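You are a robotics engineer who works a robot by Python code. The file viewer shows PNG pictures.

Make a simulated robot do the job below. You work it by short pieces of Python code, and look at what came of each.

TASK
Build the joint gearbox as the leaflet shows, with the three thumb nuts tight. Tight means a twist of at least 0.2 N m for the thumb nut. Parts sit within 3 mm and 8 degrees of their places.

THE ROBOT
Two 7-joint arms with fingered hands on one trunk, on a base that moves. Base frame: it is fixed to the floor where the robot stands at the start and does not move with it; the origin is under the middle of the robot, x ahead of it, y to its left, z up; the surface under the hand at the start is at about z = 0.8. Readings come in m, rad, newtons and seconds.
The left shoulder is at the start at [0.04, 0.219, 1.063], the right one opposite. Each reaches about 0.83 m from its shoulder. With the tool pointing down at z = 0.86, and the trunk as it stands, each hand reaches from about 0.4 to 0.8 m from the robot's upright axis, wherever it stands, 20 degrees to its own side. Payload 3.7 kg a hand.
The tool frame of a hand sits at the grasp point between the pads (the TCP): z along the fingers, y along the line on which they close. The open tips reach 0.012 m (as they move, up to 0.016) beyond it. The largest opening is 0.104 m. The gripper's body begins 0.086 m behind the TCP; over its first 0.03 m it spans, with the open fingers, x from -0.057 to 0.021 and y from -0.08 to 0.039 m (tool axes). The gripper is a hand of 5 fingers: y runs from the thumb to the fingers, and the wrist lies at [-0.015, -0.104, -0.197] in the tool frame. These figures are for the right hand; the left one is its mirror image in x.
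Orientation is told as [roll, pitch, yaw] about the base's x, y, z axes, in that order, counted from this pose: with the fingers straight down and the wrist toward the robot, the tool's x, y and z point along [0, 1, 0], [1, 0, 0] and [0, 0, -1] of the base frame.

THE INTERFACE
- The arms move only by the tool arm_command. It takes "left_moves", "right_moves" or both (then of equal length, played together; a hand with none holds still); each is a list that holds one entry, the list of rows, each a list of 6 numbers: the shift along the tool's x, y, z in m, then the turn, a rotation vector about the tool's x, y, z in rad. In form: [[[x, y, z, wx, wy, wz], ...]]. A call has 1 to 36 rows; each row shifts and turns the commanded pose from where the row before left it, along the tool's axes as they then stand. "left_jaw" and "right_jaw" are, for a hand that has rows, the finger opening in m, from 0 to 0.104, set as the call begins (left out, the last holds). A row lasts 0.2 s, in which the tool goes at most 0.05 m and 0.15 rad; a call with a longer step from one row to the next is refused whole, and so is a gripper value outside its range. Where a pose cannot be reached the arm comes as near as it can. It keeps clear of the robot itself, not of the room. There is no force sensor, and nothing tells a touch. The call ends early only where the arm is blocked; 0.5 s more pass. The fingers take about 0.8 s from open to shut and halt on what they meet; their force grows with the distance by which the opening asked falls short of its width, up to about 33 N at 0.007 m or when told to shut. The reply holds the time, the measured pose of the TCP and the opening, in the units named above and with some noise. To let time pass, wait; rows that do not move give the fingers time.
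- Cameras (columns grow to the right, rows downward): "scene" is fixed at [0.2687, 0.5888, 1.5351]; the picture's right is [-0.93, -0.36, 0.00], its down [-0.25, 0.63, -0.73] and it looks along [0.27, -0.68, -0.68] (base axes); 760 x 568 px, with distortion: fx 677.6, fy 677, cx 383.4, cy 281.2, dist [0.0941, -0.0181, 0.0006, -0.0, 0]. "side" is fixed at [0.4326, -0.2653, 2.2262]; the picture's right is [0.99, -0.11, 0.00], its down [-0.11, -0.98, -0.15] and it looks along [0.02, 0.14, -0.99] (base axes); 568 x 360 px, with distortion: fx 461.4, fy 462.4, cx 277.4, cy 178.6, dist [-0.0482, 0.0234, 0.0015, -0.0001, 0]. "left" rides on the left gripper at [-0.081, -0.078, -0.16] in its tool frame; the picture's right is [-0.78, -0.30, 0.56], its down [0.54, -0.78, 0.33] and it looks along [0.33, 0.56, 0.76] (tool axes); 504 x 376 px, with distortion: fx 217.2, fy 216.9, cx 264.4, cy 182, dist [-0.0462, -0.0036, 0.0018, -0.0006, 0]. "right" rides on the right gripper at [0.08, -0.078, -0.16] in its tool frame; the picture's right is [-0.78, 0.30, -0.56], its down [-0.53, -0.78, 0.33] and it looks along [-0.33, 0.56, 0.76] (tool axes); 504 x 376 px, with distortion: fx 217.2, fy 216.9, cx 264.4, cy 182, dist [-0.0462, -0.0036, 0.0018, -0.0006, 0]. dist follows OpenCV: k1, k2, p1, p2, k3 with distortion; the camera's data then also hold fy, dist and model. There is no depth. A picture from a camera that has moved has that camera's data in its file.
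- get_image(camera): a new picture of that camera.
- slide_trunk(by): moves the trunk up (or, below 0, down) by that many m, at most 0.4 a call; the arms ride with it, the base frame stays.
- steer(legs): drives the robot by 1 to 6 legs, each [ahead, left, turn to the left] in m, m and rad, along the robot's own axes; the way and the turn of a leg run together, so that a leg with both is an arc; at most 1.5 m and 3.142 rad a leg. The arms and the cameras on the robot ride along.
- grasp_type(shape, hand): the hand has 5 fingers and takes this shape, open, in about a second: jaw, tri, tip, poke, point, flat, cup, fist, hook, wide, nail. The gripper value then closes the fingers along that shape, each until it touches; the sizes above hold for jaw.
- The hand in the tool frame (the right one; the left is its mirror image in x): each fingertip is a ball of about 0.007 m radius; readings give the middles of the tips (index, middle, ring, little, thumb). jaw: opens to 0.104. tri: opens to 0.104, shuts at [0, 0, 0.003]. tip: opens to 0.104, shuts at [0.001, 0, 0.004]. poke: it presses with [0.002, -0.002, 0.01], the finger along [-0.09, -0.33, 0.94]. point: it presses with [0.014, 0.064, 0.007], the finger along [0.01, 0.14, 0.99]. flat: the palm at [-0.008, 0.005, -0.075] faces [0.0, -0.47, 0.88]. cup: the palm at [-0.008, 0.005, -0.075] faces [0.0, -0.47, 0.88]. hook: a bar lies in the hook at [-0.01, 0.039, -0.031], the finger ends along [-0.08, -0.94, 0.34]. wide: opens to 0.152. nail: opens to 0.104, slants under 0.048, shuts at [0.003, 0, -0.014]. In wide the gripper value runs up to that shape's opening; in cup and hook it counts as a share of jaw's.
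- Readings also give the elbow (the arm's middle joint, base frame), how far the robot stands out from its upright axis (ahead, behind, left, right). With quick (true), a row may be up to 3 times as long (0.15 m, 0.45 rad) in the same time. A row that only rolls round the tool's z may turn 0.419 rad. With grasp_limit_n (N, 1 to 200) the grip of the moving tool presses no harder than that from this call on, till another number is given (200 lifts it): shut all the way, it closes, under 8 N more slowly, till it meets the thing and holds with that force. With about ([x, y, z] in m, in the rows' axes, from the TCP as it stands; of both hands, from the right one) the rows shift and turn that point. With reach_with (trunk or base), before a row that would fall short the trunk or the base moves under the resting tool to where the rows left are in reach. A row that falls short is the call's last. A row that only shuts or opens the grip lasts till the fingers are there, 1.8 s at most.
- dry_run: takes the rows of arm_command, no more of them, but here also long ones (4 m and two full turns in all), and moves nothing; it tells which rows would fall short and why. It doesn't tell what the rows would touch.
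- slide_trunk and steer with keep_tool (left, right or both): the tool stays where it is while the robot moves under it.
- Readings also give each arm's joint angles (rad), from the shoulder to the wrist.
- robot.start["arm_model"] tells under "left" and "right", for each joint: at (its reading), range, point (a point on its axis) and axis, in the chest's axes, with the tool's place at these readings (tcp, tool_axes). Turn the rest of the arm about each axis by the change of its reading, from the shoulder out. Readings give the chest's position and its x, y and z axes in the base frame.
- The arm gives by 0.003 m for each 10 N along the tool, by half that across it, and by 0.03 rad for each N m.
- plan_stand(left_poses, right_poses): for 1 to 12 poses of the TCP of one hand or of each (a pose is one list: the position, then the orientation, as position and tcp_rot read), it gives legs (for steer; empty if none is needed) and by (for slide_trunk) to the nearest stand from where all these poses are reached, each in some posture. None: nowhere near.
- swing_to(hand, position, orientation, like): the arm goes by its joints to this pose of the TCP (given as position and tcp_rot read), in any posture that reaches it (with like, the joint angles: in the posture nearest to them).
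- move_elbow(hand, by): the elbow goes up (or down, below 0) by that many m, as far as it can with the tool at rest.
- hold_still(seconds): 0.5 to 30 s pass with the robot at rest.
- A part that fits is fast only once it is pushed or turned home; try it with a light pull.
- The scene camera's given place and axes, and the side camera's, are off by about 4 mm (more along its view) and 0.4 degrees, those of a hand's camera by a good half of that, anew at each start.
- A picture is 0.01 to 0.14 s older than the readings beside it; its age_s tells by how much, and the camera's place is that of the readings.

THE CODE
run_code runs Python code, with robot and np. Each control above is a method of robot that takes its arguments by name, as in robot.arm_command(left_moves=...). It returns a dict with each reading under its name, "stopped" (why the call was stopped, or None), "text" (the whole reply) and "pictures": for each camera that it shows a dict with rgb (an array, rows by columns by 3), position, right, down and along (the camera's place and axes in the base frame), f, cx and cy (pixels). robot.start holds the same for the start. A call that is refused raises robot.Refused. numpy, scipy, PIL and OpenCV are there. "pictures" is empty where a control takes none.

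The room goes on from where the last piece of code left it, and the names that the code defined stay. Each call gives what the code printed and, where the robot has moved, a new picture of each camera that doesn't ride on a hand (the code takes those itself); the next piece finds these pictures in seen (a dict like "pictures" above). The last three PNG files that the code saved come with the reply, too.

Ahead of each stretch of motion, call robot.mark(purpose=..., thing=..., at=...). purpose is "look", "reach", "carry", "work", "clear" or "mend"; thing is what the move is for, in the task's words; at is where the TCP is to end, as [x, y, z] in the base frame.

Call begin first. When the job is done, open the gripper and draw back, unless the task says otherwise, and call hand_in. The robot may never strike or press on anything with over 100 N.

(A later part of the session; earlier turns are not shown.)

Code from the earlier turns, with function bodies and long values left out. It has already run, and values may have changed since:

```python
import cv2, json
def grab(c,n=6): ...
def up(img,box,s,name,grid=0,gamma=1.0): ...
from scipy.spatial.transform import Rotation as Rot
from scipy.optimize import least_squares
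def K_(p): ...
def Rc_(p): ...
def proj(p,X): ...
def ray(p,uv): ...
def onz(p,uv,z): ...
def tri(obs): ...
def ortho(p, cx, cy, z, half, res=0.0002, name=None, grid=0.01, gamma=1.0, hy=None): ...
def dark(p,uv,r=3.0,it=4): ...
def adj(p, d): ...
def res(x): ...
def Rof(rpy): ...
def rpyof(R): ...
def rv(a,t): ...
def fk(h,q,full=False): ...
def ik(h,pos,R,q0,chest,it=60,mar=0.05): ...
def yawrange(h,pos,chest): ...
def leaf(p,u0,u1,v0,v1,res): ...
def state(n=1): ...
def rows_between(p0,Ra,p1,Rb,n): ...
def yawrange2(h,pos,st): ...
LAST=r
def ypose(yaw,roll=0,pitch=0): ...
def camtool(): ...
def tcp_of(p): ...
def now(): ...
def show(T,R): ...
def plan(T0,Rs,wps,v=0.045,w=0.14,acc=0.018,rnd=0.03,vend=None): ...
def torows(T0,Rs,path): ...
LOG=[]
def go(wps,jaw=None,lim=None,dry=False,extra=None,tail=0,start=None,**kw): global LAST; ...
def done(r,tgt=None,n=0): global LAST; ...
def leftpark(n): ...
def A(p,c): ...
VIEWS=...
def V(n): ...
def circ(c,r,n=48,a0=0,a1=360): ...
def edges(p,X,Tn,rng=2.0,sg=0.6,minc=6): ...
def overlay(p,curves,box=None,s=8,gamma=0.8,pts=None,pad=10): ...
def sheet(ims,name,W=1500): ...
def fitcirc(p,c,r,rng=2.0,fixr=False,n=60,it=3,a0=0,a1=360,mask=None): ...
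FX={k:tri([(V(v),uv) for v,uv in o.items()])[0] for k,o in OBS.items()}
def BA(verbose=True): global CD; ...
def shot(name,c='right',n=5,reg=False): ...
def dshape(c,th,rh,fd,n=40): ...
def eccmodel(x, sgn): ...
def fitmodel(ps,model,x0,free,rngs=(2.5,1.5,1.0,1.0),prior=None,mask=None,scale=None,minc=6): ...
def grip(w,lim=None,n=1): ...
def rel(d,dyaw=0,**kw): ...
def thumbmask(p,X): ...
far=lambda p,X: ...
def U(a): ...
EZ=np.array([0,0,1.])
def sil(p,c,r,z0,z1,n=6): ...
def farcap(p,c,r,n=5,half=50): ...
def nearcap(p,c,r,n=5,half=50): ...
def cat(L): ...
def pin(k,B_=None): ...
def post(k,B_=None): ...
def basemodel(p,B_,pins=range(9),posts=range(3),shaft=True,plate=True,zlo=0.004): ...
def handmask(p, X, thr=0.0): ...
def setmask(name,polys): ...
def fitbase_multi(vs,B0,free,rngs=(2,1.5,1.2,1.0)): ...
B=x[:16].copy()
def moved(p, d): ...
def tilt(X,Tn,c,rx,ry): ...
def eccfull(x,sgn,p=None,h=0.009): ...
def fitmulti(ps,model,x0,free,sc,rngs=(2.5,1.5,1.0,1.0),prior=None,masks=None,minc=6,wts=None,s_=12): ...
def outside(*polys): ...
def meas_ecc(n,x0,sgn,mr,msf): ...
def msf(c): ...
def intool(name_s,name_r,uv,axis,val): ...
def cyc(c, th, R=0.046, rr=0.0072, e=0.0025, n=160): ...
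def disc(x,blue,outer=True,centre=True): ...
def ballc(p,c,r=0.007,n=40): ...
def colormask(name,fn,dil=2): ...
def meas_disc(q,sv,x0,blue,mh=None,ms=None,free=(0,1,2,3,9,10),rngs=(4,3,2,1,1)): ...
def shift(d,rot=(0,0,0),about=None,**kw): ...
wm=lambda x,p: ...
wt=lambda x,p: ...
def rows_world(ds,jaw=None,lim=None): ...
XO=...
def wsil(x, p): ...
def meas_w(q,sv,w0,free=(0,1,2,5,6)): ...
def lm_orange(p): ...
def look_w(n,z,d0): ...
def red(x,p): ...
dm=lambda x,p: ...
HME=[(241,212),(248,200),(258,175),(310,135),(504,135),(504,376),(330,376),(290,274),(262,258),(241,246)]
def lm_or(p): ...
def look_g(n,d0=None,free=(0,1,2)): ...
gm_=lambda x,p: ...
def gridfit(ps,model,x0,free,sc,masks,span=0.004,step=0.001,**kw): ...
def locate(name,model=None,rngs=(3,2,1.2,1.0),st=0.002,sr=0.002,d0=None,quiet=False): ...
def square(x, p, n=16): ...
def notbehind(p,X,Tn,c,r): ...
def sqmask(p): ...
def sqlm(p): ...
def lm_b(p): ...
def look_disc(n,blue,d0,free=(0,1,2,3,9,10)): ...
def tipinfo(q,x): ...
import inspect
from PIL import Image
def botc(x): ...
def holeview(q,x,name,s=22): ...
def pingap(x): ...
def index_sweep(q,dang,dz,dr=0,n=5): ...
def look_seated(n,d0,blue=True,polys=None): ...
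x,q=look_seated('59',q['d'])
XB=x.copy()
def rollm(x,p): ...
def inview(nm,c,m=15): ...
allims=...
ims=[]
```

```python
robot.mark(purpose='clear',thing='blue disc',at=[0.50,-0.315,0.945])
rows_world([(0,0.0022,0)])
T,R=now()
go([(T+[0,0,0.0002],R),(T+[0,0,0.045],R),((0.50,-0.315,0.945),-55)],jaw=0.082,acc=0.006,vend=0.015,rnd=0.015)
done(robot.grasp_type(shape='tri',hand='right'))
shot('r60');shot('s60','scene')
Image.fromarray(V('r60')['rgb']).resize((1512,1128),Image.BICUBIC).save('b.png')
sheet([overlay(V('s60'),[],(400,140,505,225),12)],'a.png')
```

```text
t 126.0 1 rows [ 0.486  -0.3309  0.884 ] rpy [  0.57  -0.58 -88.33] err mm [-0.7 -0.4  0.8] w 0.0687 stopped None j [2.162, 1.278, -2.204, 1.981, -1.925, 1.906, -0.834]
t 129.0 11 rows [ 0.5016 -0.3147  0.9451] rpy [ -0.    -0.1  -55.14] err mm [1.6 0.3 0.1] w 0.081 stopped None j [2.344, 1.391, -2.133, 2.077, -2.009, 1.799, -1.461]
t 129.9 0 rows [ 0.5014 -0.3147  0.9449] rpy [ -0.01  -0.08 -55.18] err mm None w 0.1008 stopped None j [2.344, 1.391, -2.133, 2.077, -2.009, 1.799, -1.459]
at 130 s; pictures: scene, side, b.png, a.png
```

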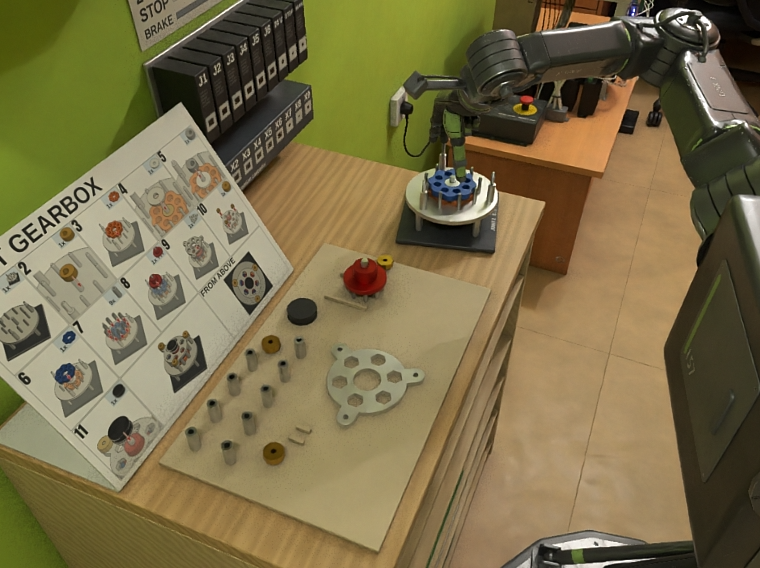

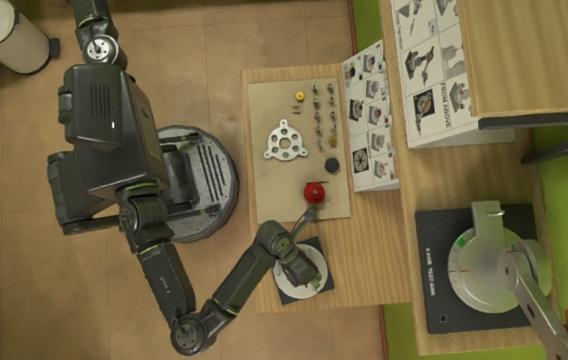

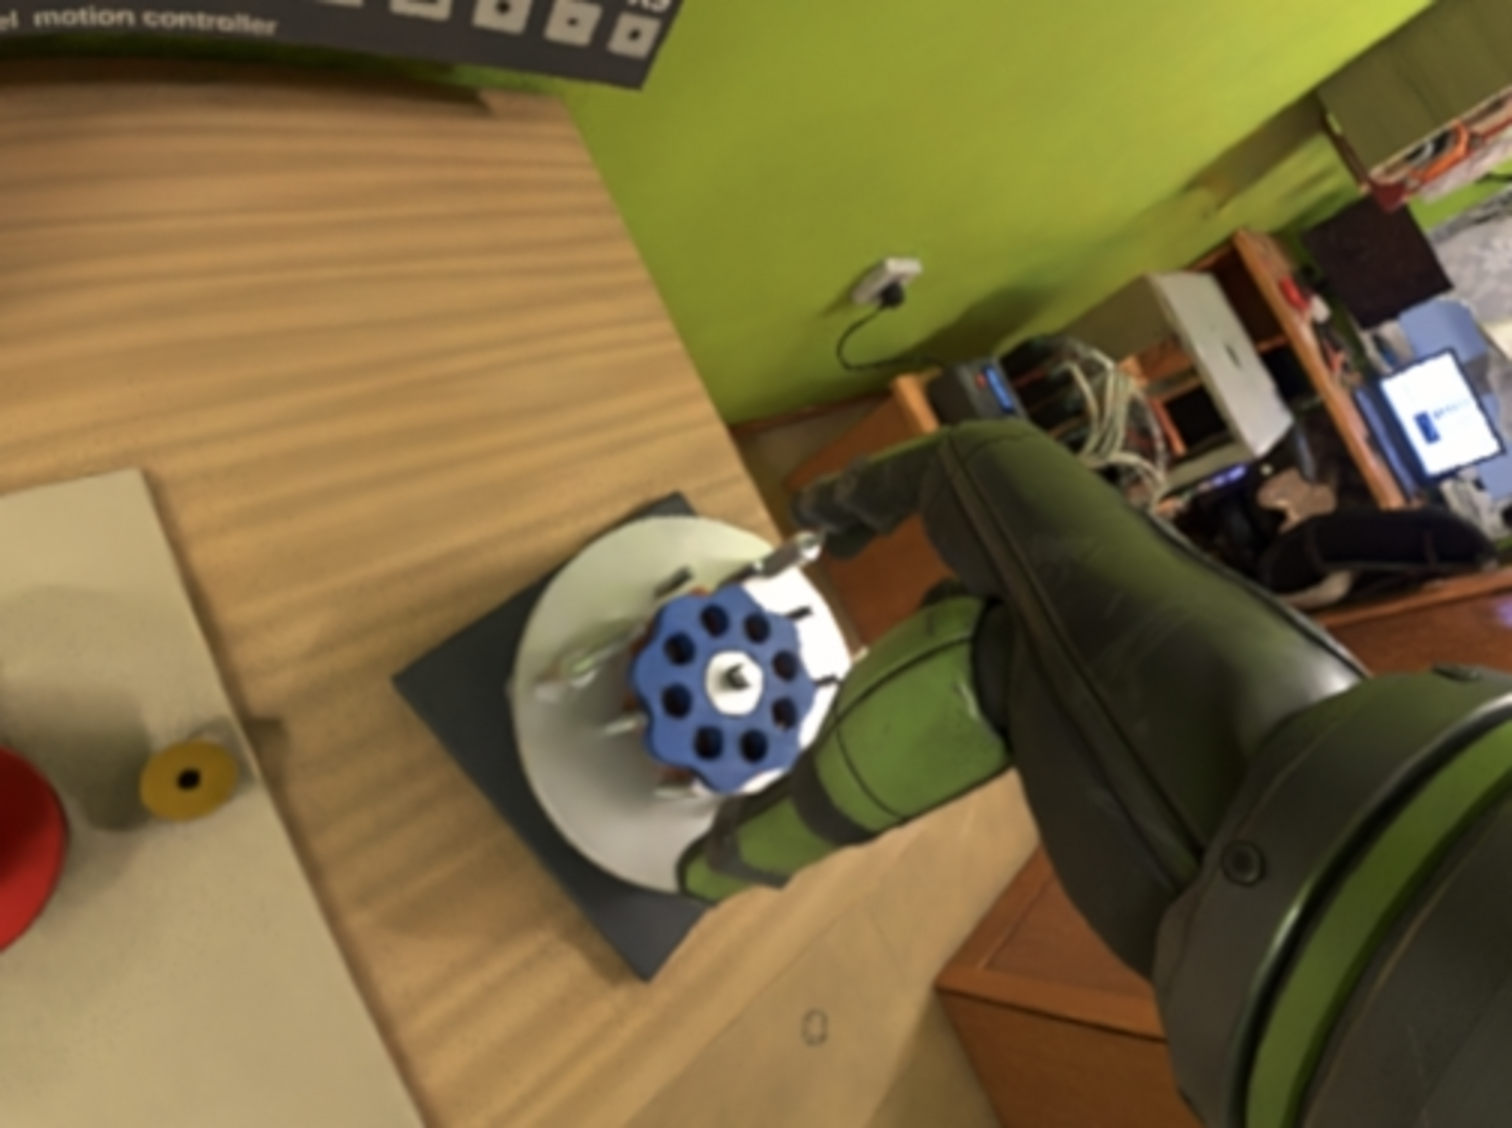

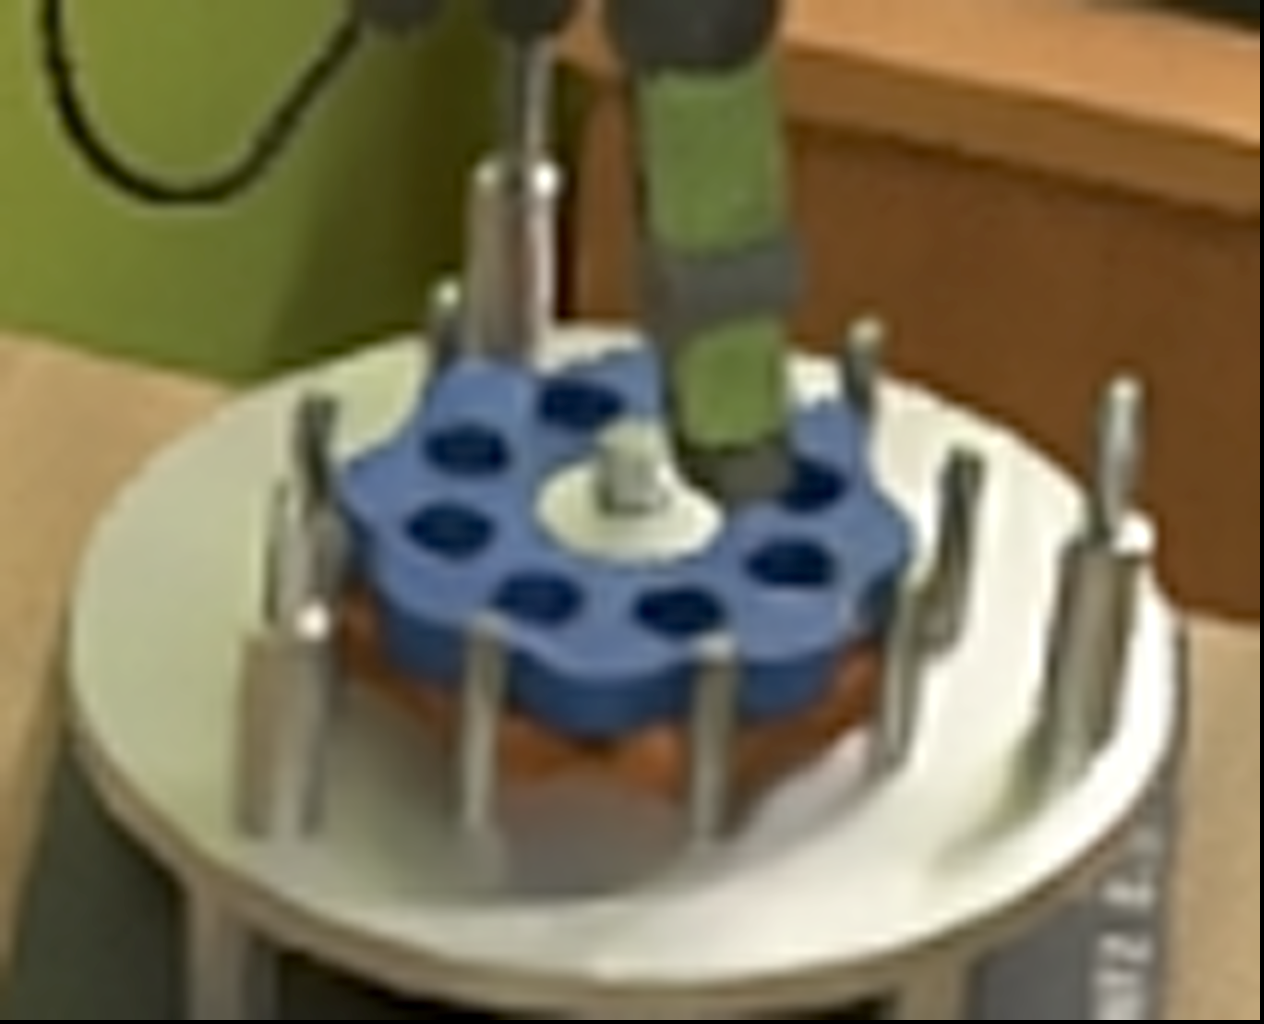

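```python
HO=[(222,298),(226,280),(250,262),(272,240),(283,215),(305,200),(300,178),(275,190),(262,175),(262,160),(310,138),(340,135),(503,215),(503,375),(385,375),(340,262),(262,300),(235,305)]
setmask('r60',[HO]);q=locate('r60',lm_b,rngs=(4,3,2,1.2,1),d0=q['d'])
ms=outside([(452,100),(470,100),(470,183),(452,183)])
XB,ims=meas_disc(q,V('s60'),XB,True,mh=outside([HO]) if False else (lambda uv:np.array([cv2.pointPolygonTest(np.array(HO,np.float32),(float(u),float(v)),False)<0 for u,v in uv])),ms=ms,rngs=(2,1.5,1,1))
print(pingap(XB))
Xo=disc(XO,False,centre=False)[0][128:];Xo2=Xo-[0,0,0.0098]
print([round((np.linalg.norm((Xo-pin(k))[:,:2],axis=1).min()-0.0025)*1e3,1) for k in range(9)])
sheet(ims+[overlay(q,[Xo],s=9,gamma=0.6),overlay(V('s60'),[Xo,Xo2],s=14,gamma=0.6)],'a.png',1900)
```

```text
r60 shift mm [-0.2   0.07 -0.5 ] turn deg [0.03 0.01 0.06] med 0.22 n 205
disc off mm [ 0.04  0.36 23.69] yaw off -0.97 tilt [ 0.6 -0.3] med 0.18
[np.float64(5.7), np.float64(5.5), np.float64(5.1), np.float64(4.7), np.float64(4.5), np.float64(4.8), np.float64(5.5), np.float64(5.8), np.float64(5.9)]
[np.float64(5.5), np.float64(5.6), np.float64(5.4), np.float64(5.1), np.float64(4.9), np.float64(4.7), np.float64(4.7), np.float64(4.8), np.float64(5.1)]
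at 130 s; pictures: a.png
```

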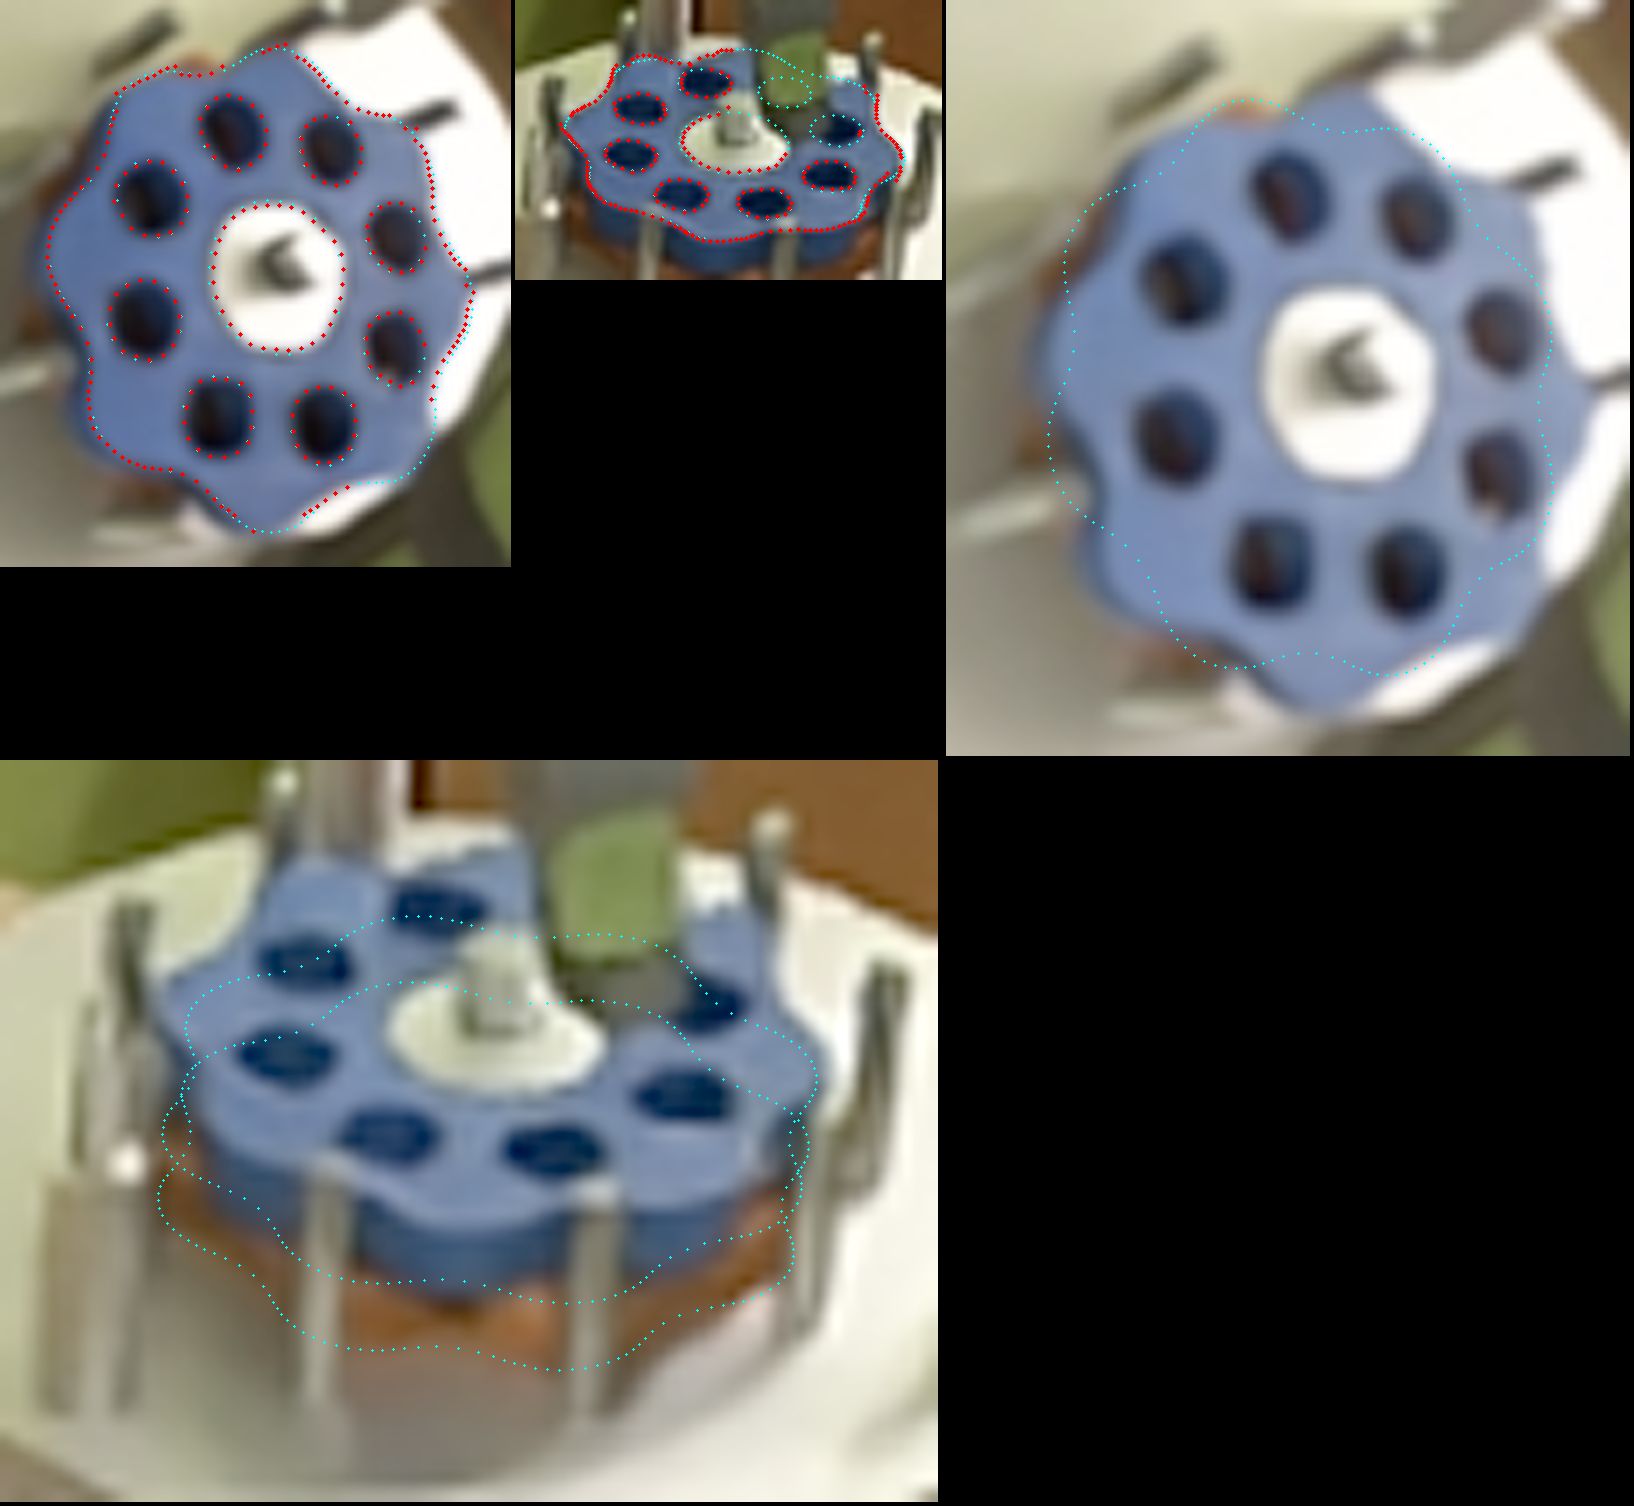

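```python
def toolgrid(sv,rv_,s=9):
    T,R=tcp_of(VIEWS[rv_][0]);p=V(sv);uv=proj(p,T)[0].astype(int)
    G=np.array([T+R@np.array([0,y,z]) for y in np.arange(-0.06,0.061,0.01) for z in np.arange(-0.07,0.011,0.01)])
    print(sv,show(T,R))
    return overlay(p,[G],(uv[0]-48,uv[1]-50,uv[0]+48,uv[1]+22),s,gamma=0.55,pts=proj(p,np.array([T])))
sheet([toolgrid('s7','r7'),toolgrid('s8','r8')],'a.png',1900)
```

```text
s7 [ 0.4967 -0.3406  0.903 ] rpy [ 0.47 -0.31 -5.33]
s8 [ 0.4952 -0.3414  0.8972] rpy [ 0.37 -0.21 -5.51]
at 130 s; pictures: a.png
```

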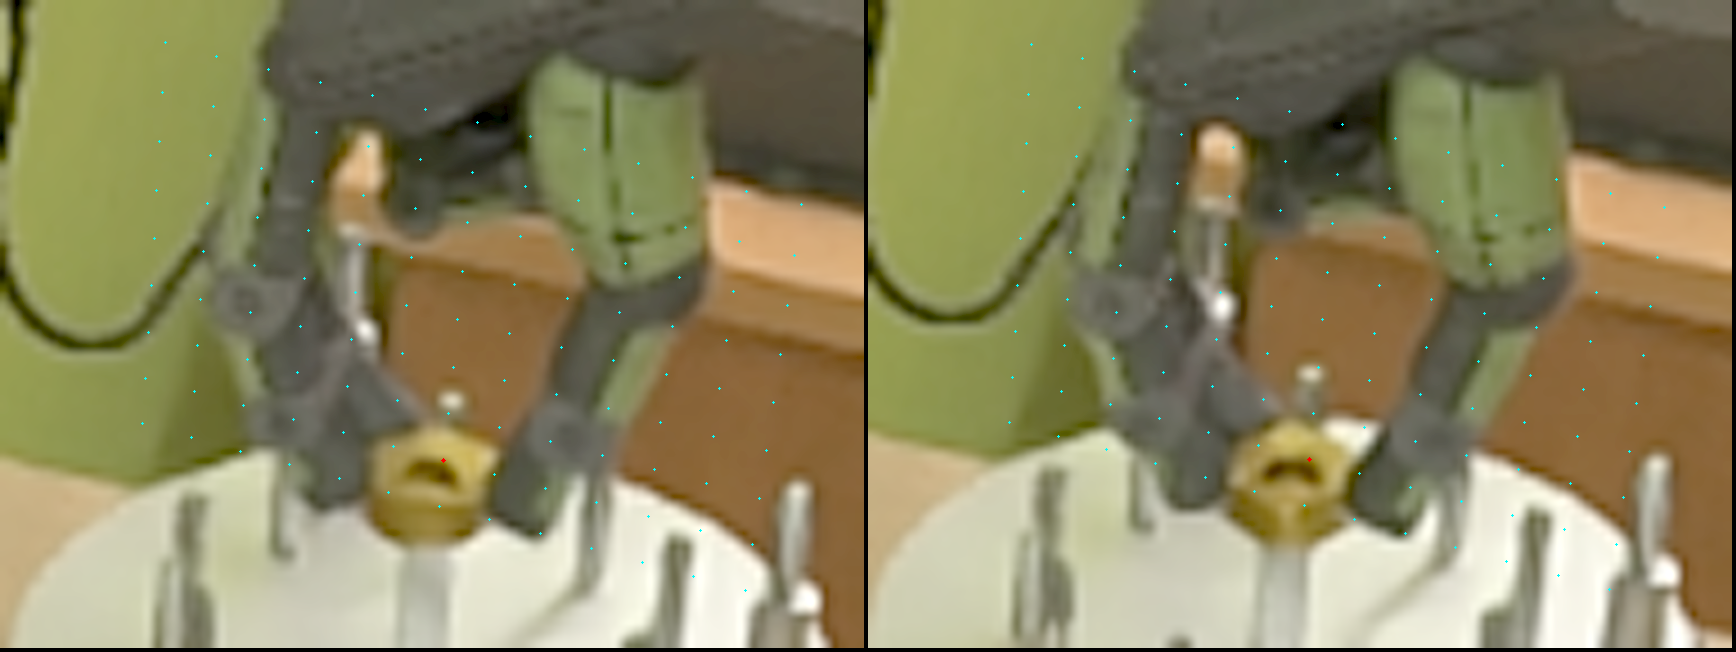

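```python
def fingerpts(yf=0.016,yt=0.018):
    P=[]
    for a,r in [([(0.009,yf,0.0035),(0.009,yf+0.009,-0.0135),(0.009,yf+0.018,-0.038)],0.0075),([(-0.009,yf,0.0035),(-0.009,yf+0.009,-0.0135),(-0.009,yf+0.018,-0.038)],0.0075),([(0,-yt,0.003),(0,-yt-0.005,-0.014),(0,-yt-0.014,-0.042)],0.0085)]:
        a=np.array(a)
        for i in range(2):
            for f in np.linspace(0,1,8): P.append(np.r_[a[i]+(a[i+1]-a[i])*f,r])
    return np.array(P)
def cyldist(P,c,r,z1):
    dr=np.maximum(np.linalg.norm(P[:,:2]-c[:2],axis=1)-r,0);dz=np.maximum(P[:,2]-z1,0);return np.hypot(dr,dz)
def postclear(T,yaw,FP):
    W=T+FP[:,:3]@ypose(yaw).T
    return min(min((cyldist(W,post(j),0.0028,B[2]+0.0565)-FP[:,3]).min(),(cyldist(W,post(j),0.006,B[2]+0.035)-FP[:,3]).min()) for j in range(3))
FP=fingerpts()
ys=list(range(-70,20,10));print('   ',ys)
for h in (0.049,0.044):
  print(h)
  for k in range(9): print(k,[round(min(postclear(pin(k)+EZ*h,y,FP),0.02)*1e3,1) for y in ys].__repr__().replace('np.float64',''))
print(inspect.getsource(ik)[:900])
```

```text
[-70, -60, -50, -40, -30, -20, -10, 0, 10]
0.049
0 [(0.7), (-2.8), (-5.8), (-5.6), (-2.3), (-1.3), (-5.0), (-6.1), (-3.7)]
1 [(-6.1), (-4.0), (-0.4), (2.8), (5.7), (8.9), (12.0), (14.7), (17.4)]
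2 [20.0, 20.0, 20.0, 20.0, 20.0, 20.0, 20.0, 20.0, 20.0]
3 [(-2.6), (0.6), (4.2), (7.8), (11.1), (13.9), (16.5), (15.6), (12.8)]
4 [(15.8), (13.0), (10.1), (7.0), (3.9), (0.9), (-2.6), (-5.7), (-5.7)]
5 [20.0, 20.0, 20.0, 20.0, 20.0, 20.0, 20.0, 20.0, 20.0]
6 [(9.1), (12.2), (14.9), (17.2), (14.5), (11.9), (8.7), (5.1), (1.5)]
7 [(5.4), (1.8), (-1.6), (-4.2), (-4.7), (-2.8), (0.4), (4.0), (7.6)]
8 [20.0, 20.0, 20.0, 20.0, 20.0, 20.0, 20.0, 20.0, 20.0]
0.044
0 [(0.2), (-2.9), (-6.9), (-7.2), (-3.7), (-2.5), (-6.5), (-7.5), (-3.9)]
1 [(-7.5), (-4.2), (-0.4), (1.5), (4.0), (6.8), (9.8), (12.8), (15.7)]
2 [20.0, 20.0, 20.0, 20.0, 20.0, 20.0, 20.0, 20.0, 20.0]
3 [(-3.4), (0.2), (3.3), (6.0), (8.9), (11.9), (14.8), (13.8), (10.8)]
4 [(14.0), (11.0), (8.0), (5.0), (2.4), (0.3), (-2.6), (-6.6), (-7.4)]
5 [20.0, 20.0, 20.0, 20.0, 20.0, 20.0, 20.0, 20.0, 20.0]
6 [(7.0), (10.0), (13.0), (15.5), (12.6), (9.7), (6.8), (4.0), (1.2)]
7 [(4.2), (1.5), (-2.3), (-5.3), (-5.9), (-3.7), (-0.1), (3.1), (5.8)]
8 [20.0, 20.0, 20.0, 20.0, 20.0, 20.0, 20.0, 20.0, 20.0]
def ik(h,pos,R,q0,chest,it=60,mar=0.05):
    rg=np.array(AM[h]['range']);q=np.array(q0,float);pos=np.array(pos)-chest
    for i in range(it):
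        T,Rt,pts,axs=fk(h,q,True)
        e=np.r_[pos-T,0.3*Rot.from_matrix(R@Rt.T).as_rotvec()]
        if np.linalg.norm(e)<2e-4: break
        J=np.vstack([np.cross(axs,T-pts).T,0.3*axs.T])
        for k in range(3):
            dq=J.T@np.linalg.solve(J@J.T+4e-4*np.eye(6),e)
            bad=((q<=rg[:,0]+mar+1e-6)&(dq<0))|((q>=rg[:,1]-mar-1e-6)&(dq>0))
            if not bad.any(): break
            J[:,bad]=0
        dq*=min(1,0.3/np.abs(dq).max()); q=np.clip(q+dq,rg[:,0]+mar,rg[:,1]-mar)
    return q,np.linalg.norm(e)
at 130 s; pictures: none, as the robot has not moved
```

```python
YAWP={0:-85,1:-8,2:-8,3:-8,4:-35,5:-8,6:-10,7:5,8:-8}
LEFT=['rB5','rA4','rB4','rA3','rB3','rA2','rB2','rB1','rA1']
def grasp_pose(nm,yaw,z=0.835,off=(0,0.002,0)):
    return np.r_[FX[nm][:2],z]-ypose(yaw)@np.array(off)
G=grasp_pose('rB5',0)
robot.mark(purpose='reach',thing='roller',at=[float(v) for v in G])
go([((0.575,-0.05,0.935),-8),(G+[0,0,0.06],0),(G+[0,0,0.012],0)],jaw=0.028,vend=0.008)
shot('r61');shot('s61','scene')
Image.fromarray(V('r61')['rgb']).resize((1512,1128),Image.BICUBIC).save('b.png')
print(LAST['right_fingertips'])
```

```text
t 133.5 12 rows [0.5947 0.042  0.8481] rpy [0.14 0.15 0.13] err mm [-3.1 -1.6  1.1] w 0.028 stopped None j [1.899, 0.51, -2.059, 1.761, -2.033, 1.124, -1.546]
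[[0.008, 0.0208, 0.0045], [-0.0088, 0.0215, 0.004], [-0.0247, -0.0068, -0.0544], [-0.0357, -0.008, -0.0624], [0.0004, -0.0222, 0.003]]
at 133 s; pictures: scene, side, b.png
```

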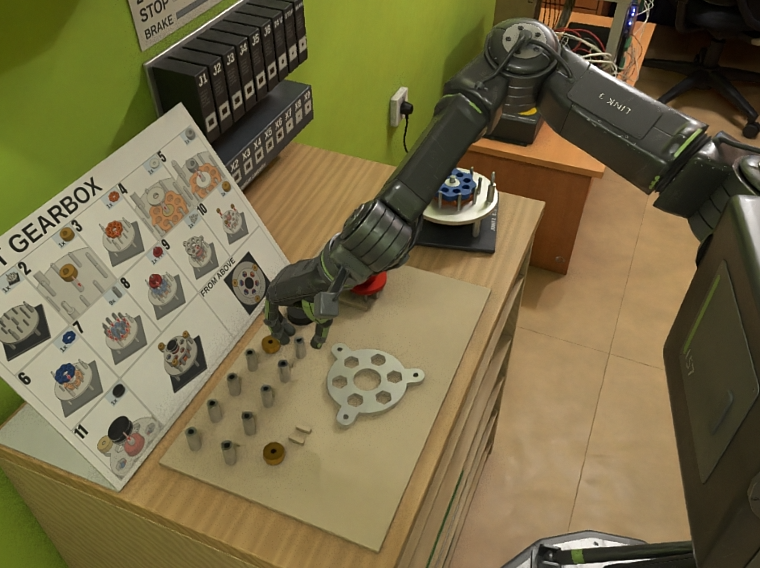

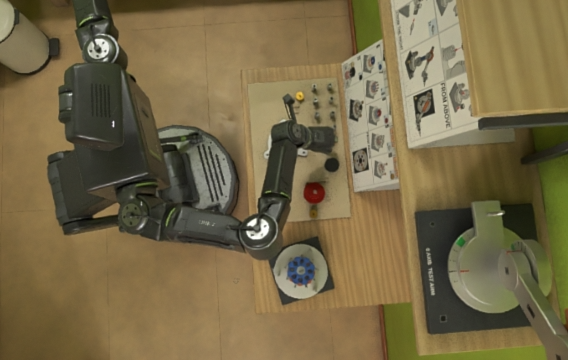

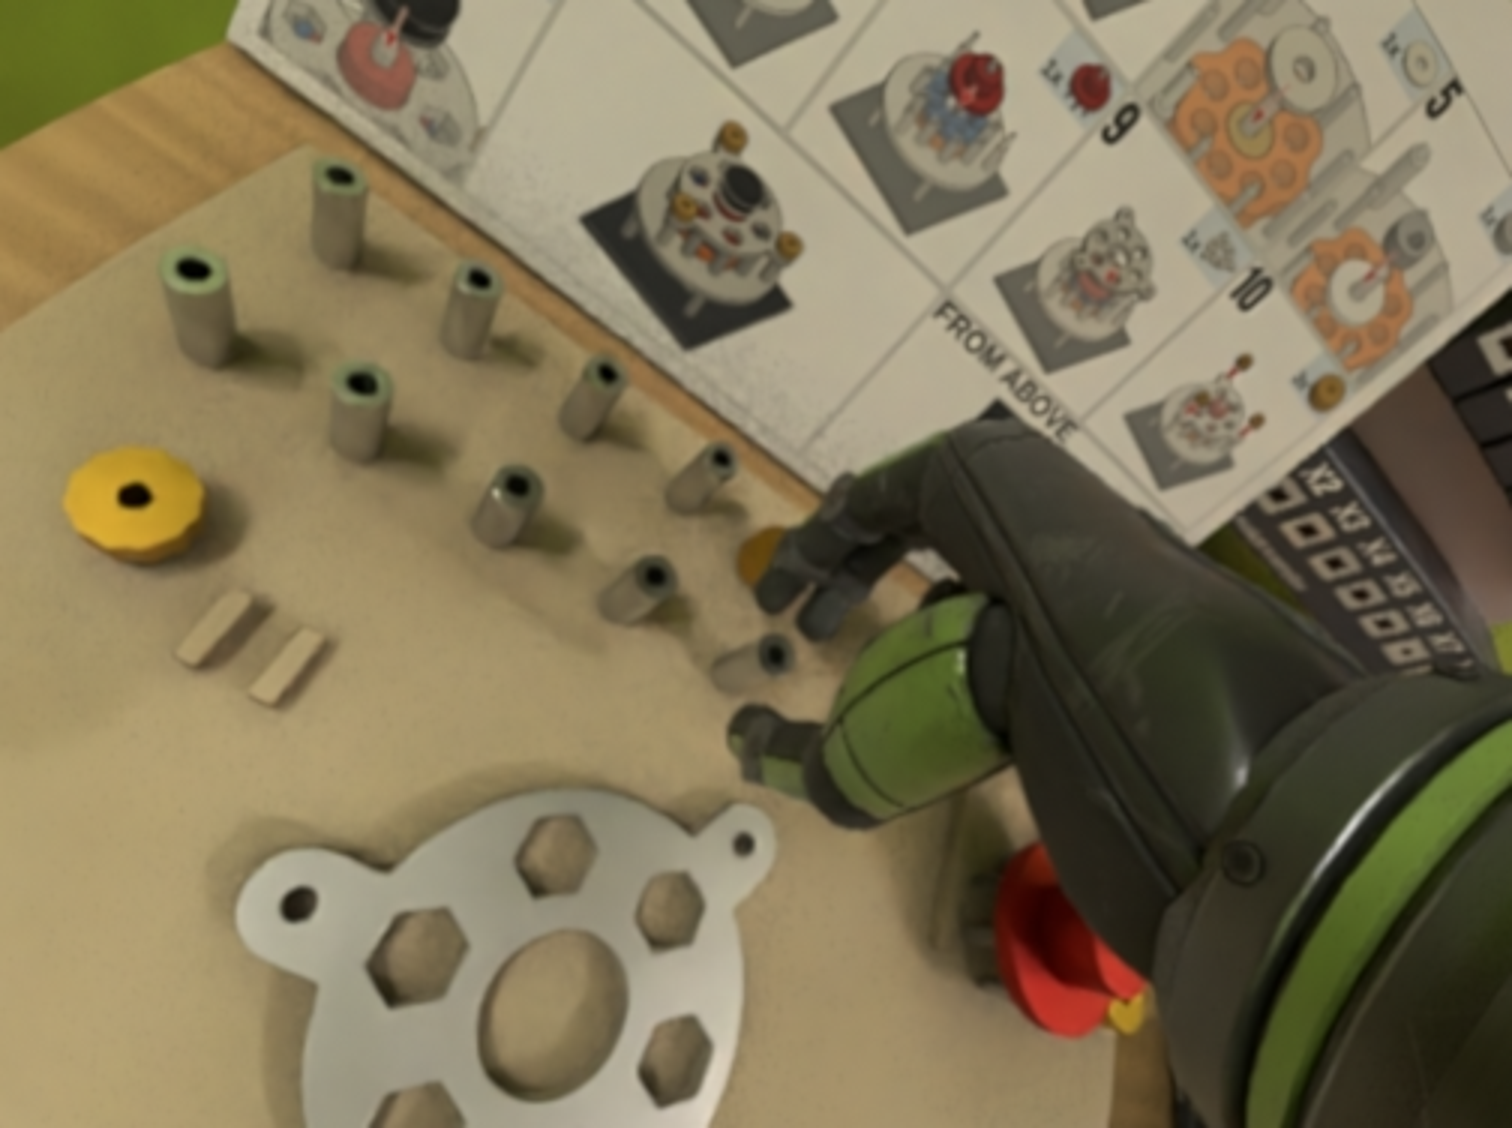

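```python
MATLM=['nut1','cv1','cv2']
def movedc(p,d,c):
    q=dict(p);Rm=Rot.from_rotvec(d[3:]).as_matrix()
    q['position']=c+Rm@(p['position']-c)+d[:3];q['right'],q['down'],q['along']=Rc_(p)@Rm.T;q['d']=d;return q
def locmat(name,names,tgt=None,mask=None,quiet=False):
    p=V(name);T,R=tcp_of(VIEWS[name][0]);mask=mask or outside(HME)
    names=[n for n in names if inview(name,FX[n],8) and mask(proj(p,FX[n]))[0]]
    X=np.array([FX[n] for n in names]);rr=[max(2.8,0.0048*217/np.linalg.norm(c-p['position'])/max(0.55,((c-p['position'])/np.linalg.norm(c-p['position']))@p['along'])) for c in X]
    uv=np.array([dark(p,u,r,6) for u,r in zip(proj(p,X),rr)])
    s=least_squares(lambda d:np.r_[(proj(movedc(p,d,T),X)-uv).ravel()/0.25,d[:3]/0.002,d[3:]/0.002],np.zeros(6),x_scale=1e-3,loss='soft_l1');d=s.x
    q=movedc(p,d,T);res=proj(q,X)-uv
    if not quiet: print(name,'shift mm',np.round(d[:3]*1e3,2),'turn',np.round(np.degrees(d[3:]),2),{n:np.round(r,1).tolist() for n,r in zip(names,res)})
    return q
print(HME)
q=locmat('r61',LEFT+MATLM)
T,R=now();u=dark(q,proj(q,FX['rB5'])[0],4.0,6);c=onz(q,u,0.8381);print(c,'in tool',R.T@(c-T-q['d'][:3]))
allims=[]
for nm in LEFT:
    x0=np.r_[FX[nm],0.007,0.0033,0.807]
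    xx,m,ims=fitmulti([q],rollm,x0,(0,1,3,4,5),[1e-3]*6,rngs=(1.5,1,1),minc=3,s_=8)
    print(nm,np.round((xx-np.r_[FX[nm],0,0,0])*1e3,2),round(m,2));allims+=ims
sheet(allims,'a.png',1500)
```

```text
[(241, 212), (248, 200), (258, 175), (310, 135), (504, 135), (504, 376), (330, 376), (290, 274), (262, 258), (241, 246)]
r61 shift mm [ 0.11  2.74 -1.41] turn [ 0.18 -0.06  0.09] {'rA4': [0.0, 0.4], 'rB4': [0.1, 0.2], 'rA3': [-0.1, 0.0], 'rB3': [-0.0, 0.1], 'rA2': [-0.1, -0.2], 'rB2': [0.2, -0.2], 'rB1': [-0.1, 0.1], 'rA1': [-0.1, -0.1], 'nut1': [-0.0, -0.1], 'cv1': [0.5, -0.0], 'cv2': [-0.2, -0.0]}
[0.6    0.0434 0.8381] in tool [-0.0014  0.0052  0.0086]
rB5 [  0.27  -0.45   0.     7.01   2.91 805.38] 0.08
rA4 [  0.35   0.     0.     6.74   2.98 804.32] 0.17
rB4 [  0.17  -0.05   0.     6.96   2.89 806.37] 0.15
rA3 [  0.17  -0.21   0.     6.95   2.89 805.76] 0.14
rB3 [  0.1    0.24   0.     6.5    2.99 805.54] 0.2
rA2 [ -0.11  -0.2    0.     6.95   3.02 805.37] 0.11
rB2 [ -0.17  -0.23   0.     7.02   3.3  805.36] 0.2
rB1 [  0.21   0.06   0.     7.01   3.28 805.52] 0.13
rA1 [ -0.13  -0.07   0.     6.95   3.2  805.44] 0.14
at 133 s; pictures: a.png
```

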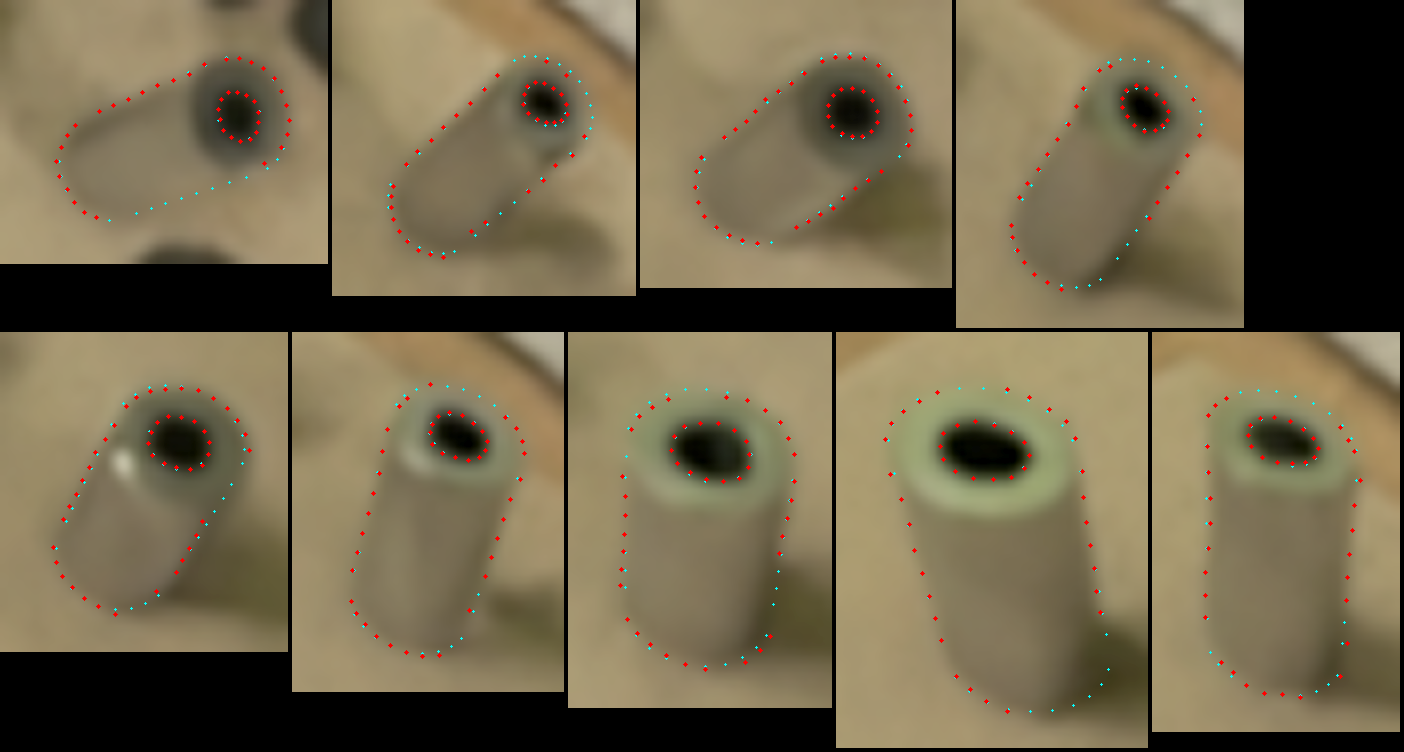

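```python
def roller_in_tool(name,nm,quiet=True):
    shot(name);q=locmat(name,[n for n in LEFT if n!=nm]+MATLM,quiet=quiet);T,R=tcp_of(VIEWS[name][0])
    u=dark(q,proj(q,FX[nm])[0],3.8,6);c=onz(q,u,0.8381);t=R.T@(c-T-q['d'][:3])
    print(nm,'moved',np.round((c-FX[nm])*1e3,1),'top in tool',np.round(t*1e3,1),'cam shift',np.round(q['d'][:3]*1e3,1));return t,q
TOPT=np.array([0,0.002,-0.003])
t=R.T@(c-T-q['d'][:3]);d=R@(t-TOPT)
rows_world([d*[0.6,0.6,0.45],d*[0.4,0.4,0.4],d*[0,0,0.15]])
t,q=roller_in_tool('r62','rB5')
sheet([overlay(q,[],(215,180,305,260),10)],'a.png')
```

```text
t 134.6 3 rows [0.5988 0.0417 0.8354] rpy [0.22 0.14 0.18] err mm [ 0.9  1.1 -1.1] w 0.028 stopped None j [1.874, 0.508, -2.07, 1.747, -2.058, 1.107, -1.541]
rB5 moved [-0.1 -0.1 -0. ] top in tool [ 0.8  1.2 -3.2] cam shift [-0.3  0.9 -0.5]
at 135 s; pictures: scene, side, a.png
```

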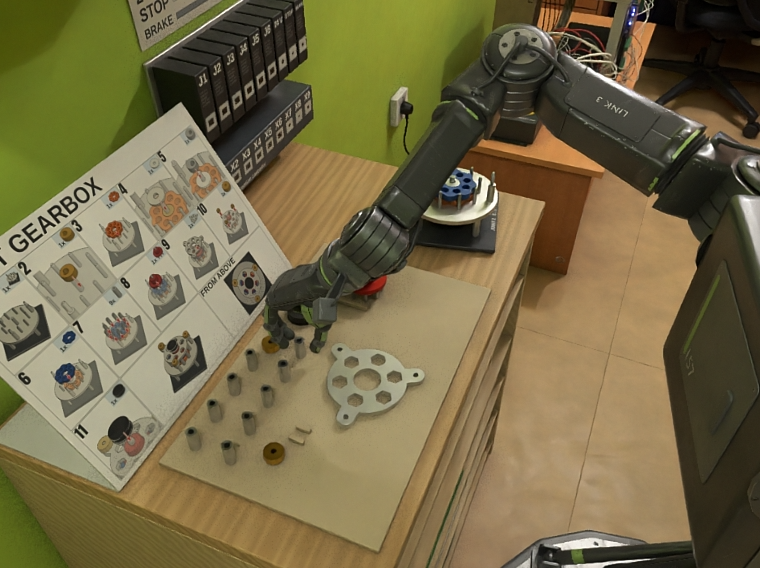

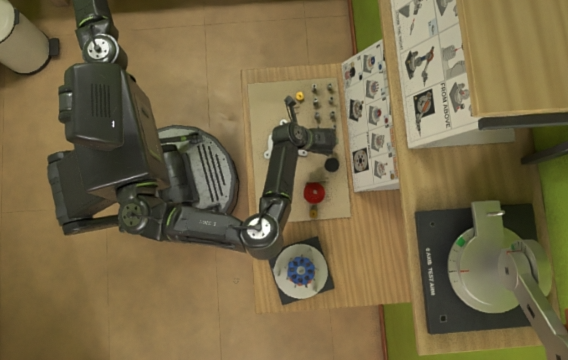

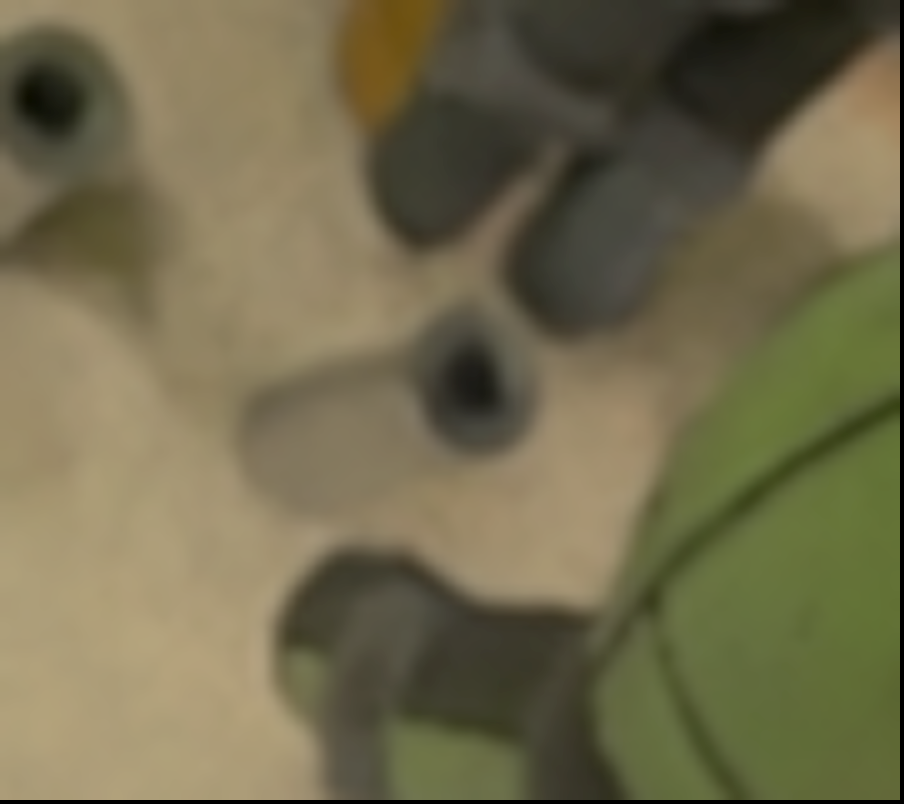

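```python
grip(0.0,6)
print(np.round(np.array(LAST['right_fingertips'])[[0,1,4]]*1e3,1).tolist())
t,q=roller_in_tool('r63','rB5');shot('s63','scene')
sheet([overlay(q,[],(215,180,305,260),10),overlay(V('s63'),[],(265,310,335,375),12)],'a.png',1900)
```

```text
t 136.3 0 rows [0.5989 0.0419 0.8352] rpy [0.21 0.13 0.21] err mm None w 0.007 stopped None j [1.874, 0.508, -2.07, 1.747, -2.058, 1.107, -1.541]
[[9.0, 7.9, 4.1], [-9.3, 8.9, 3.5], [0.8, -13.4, 1.7]]
rB5 moved [-1.2 -0.5 -0. ] top in tool [ 0.2 -0.2 -3.5] cam shift [-0.2  0.9 -0.6]
at 136 s; pictures: scene, side, a.png
```

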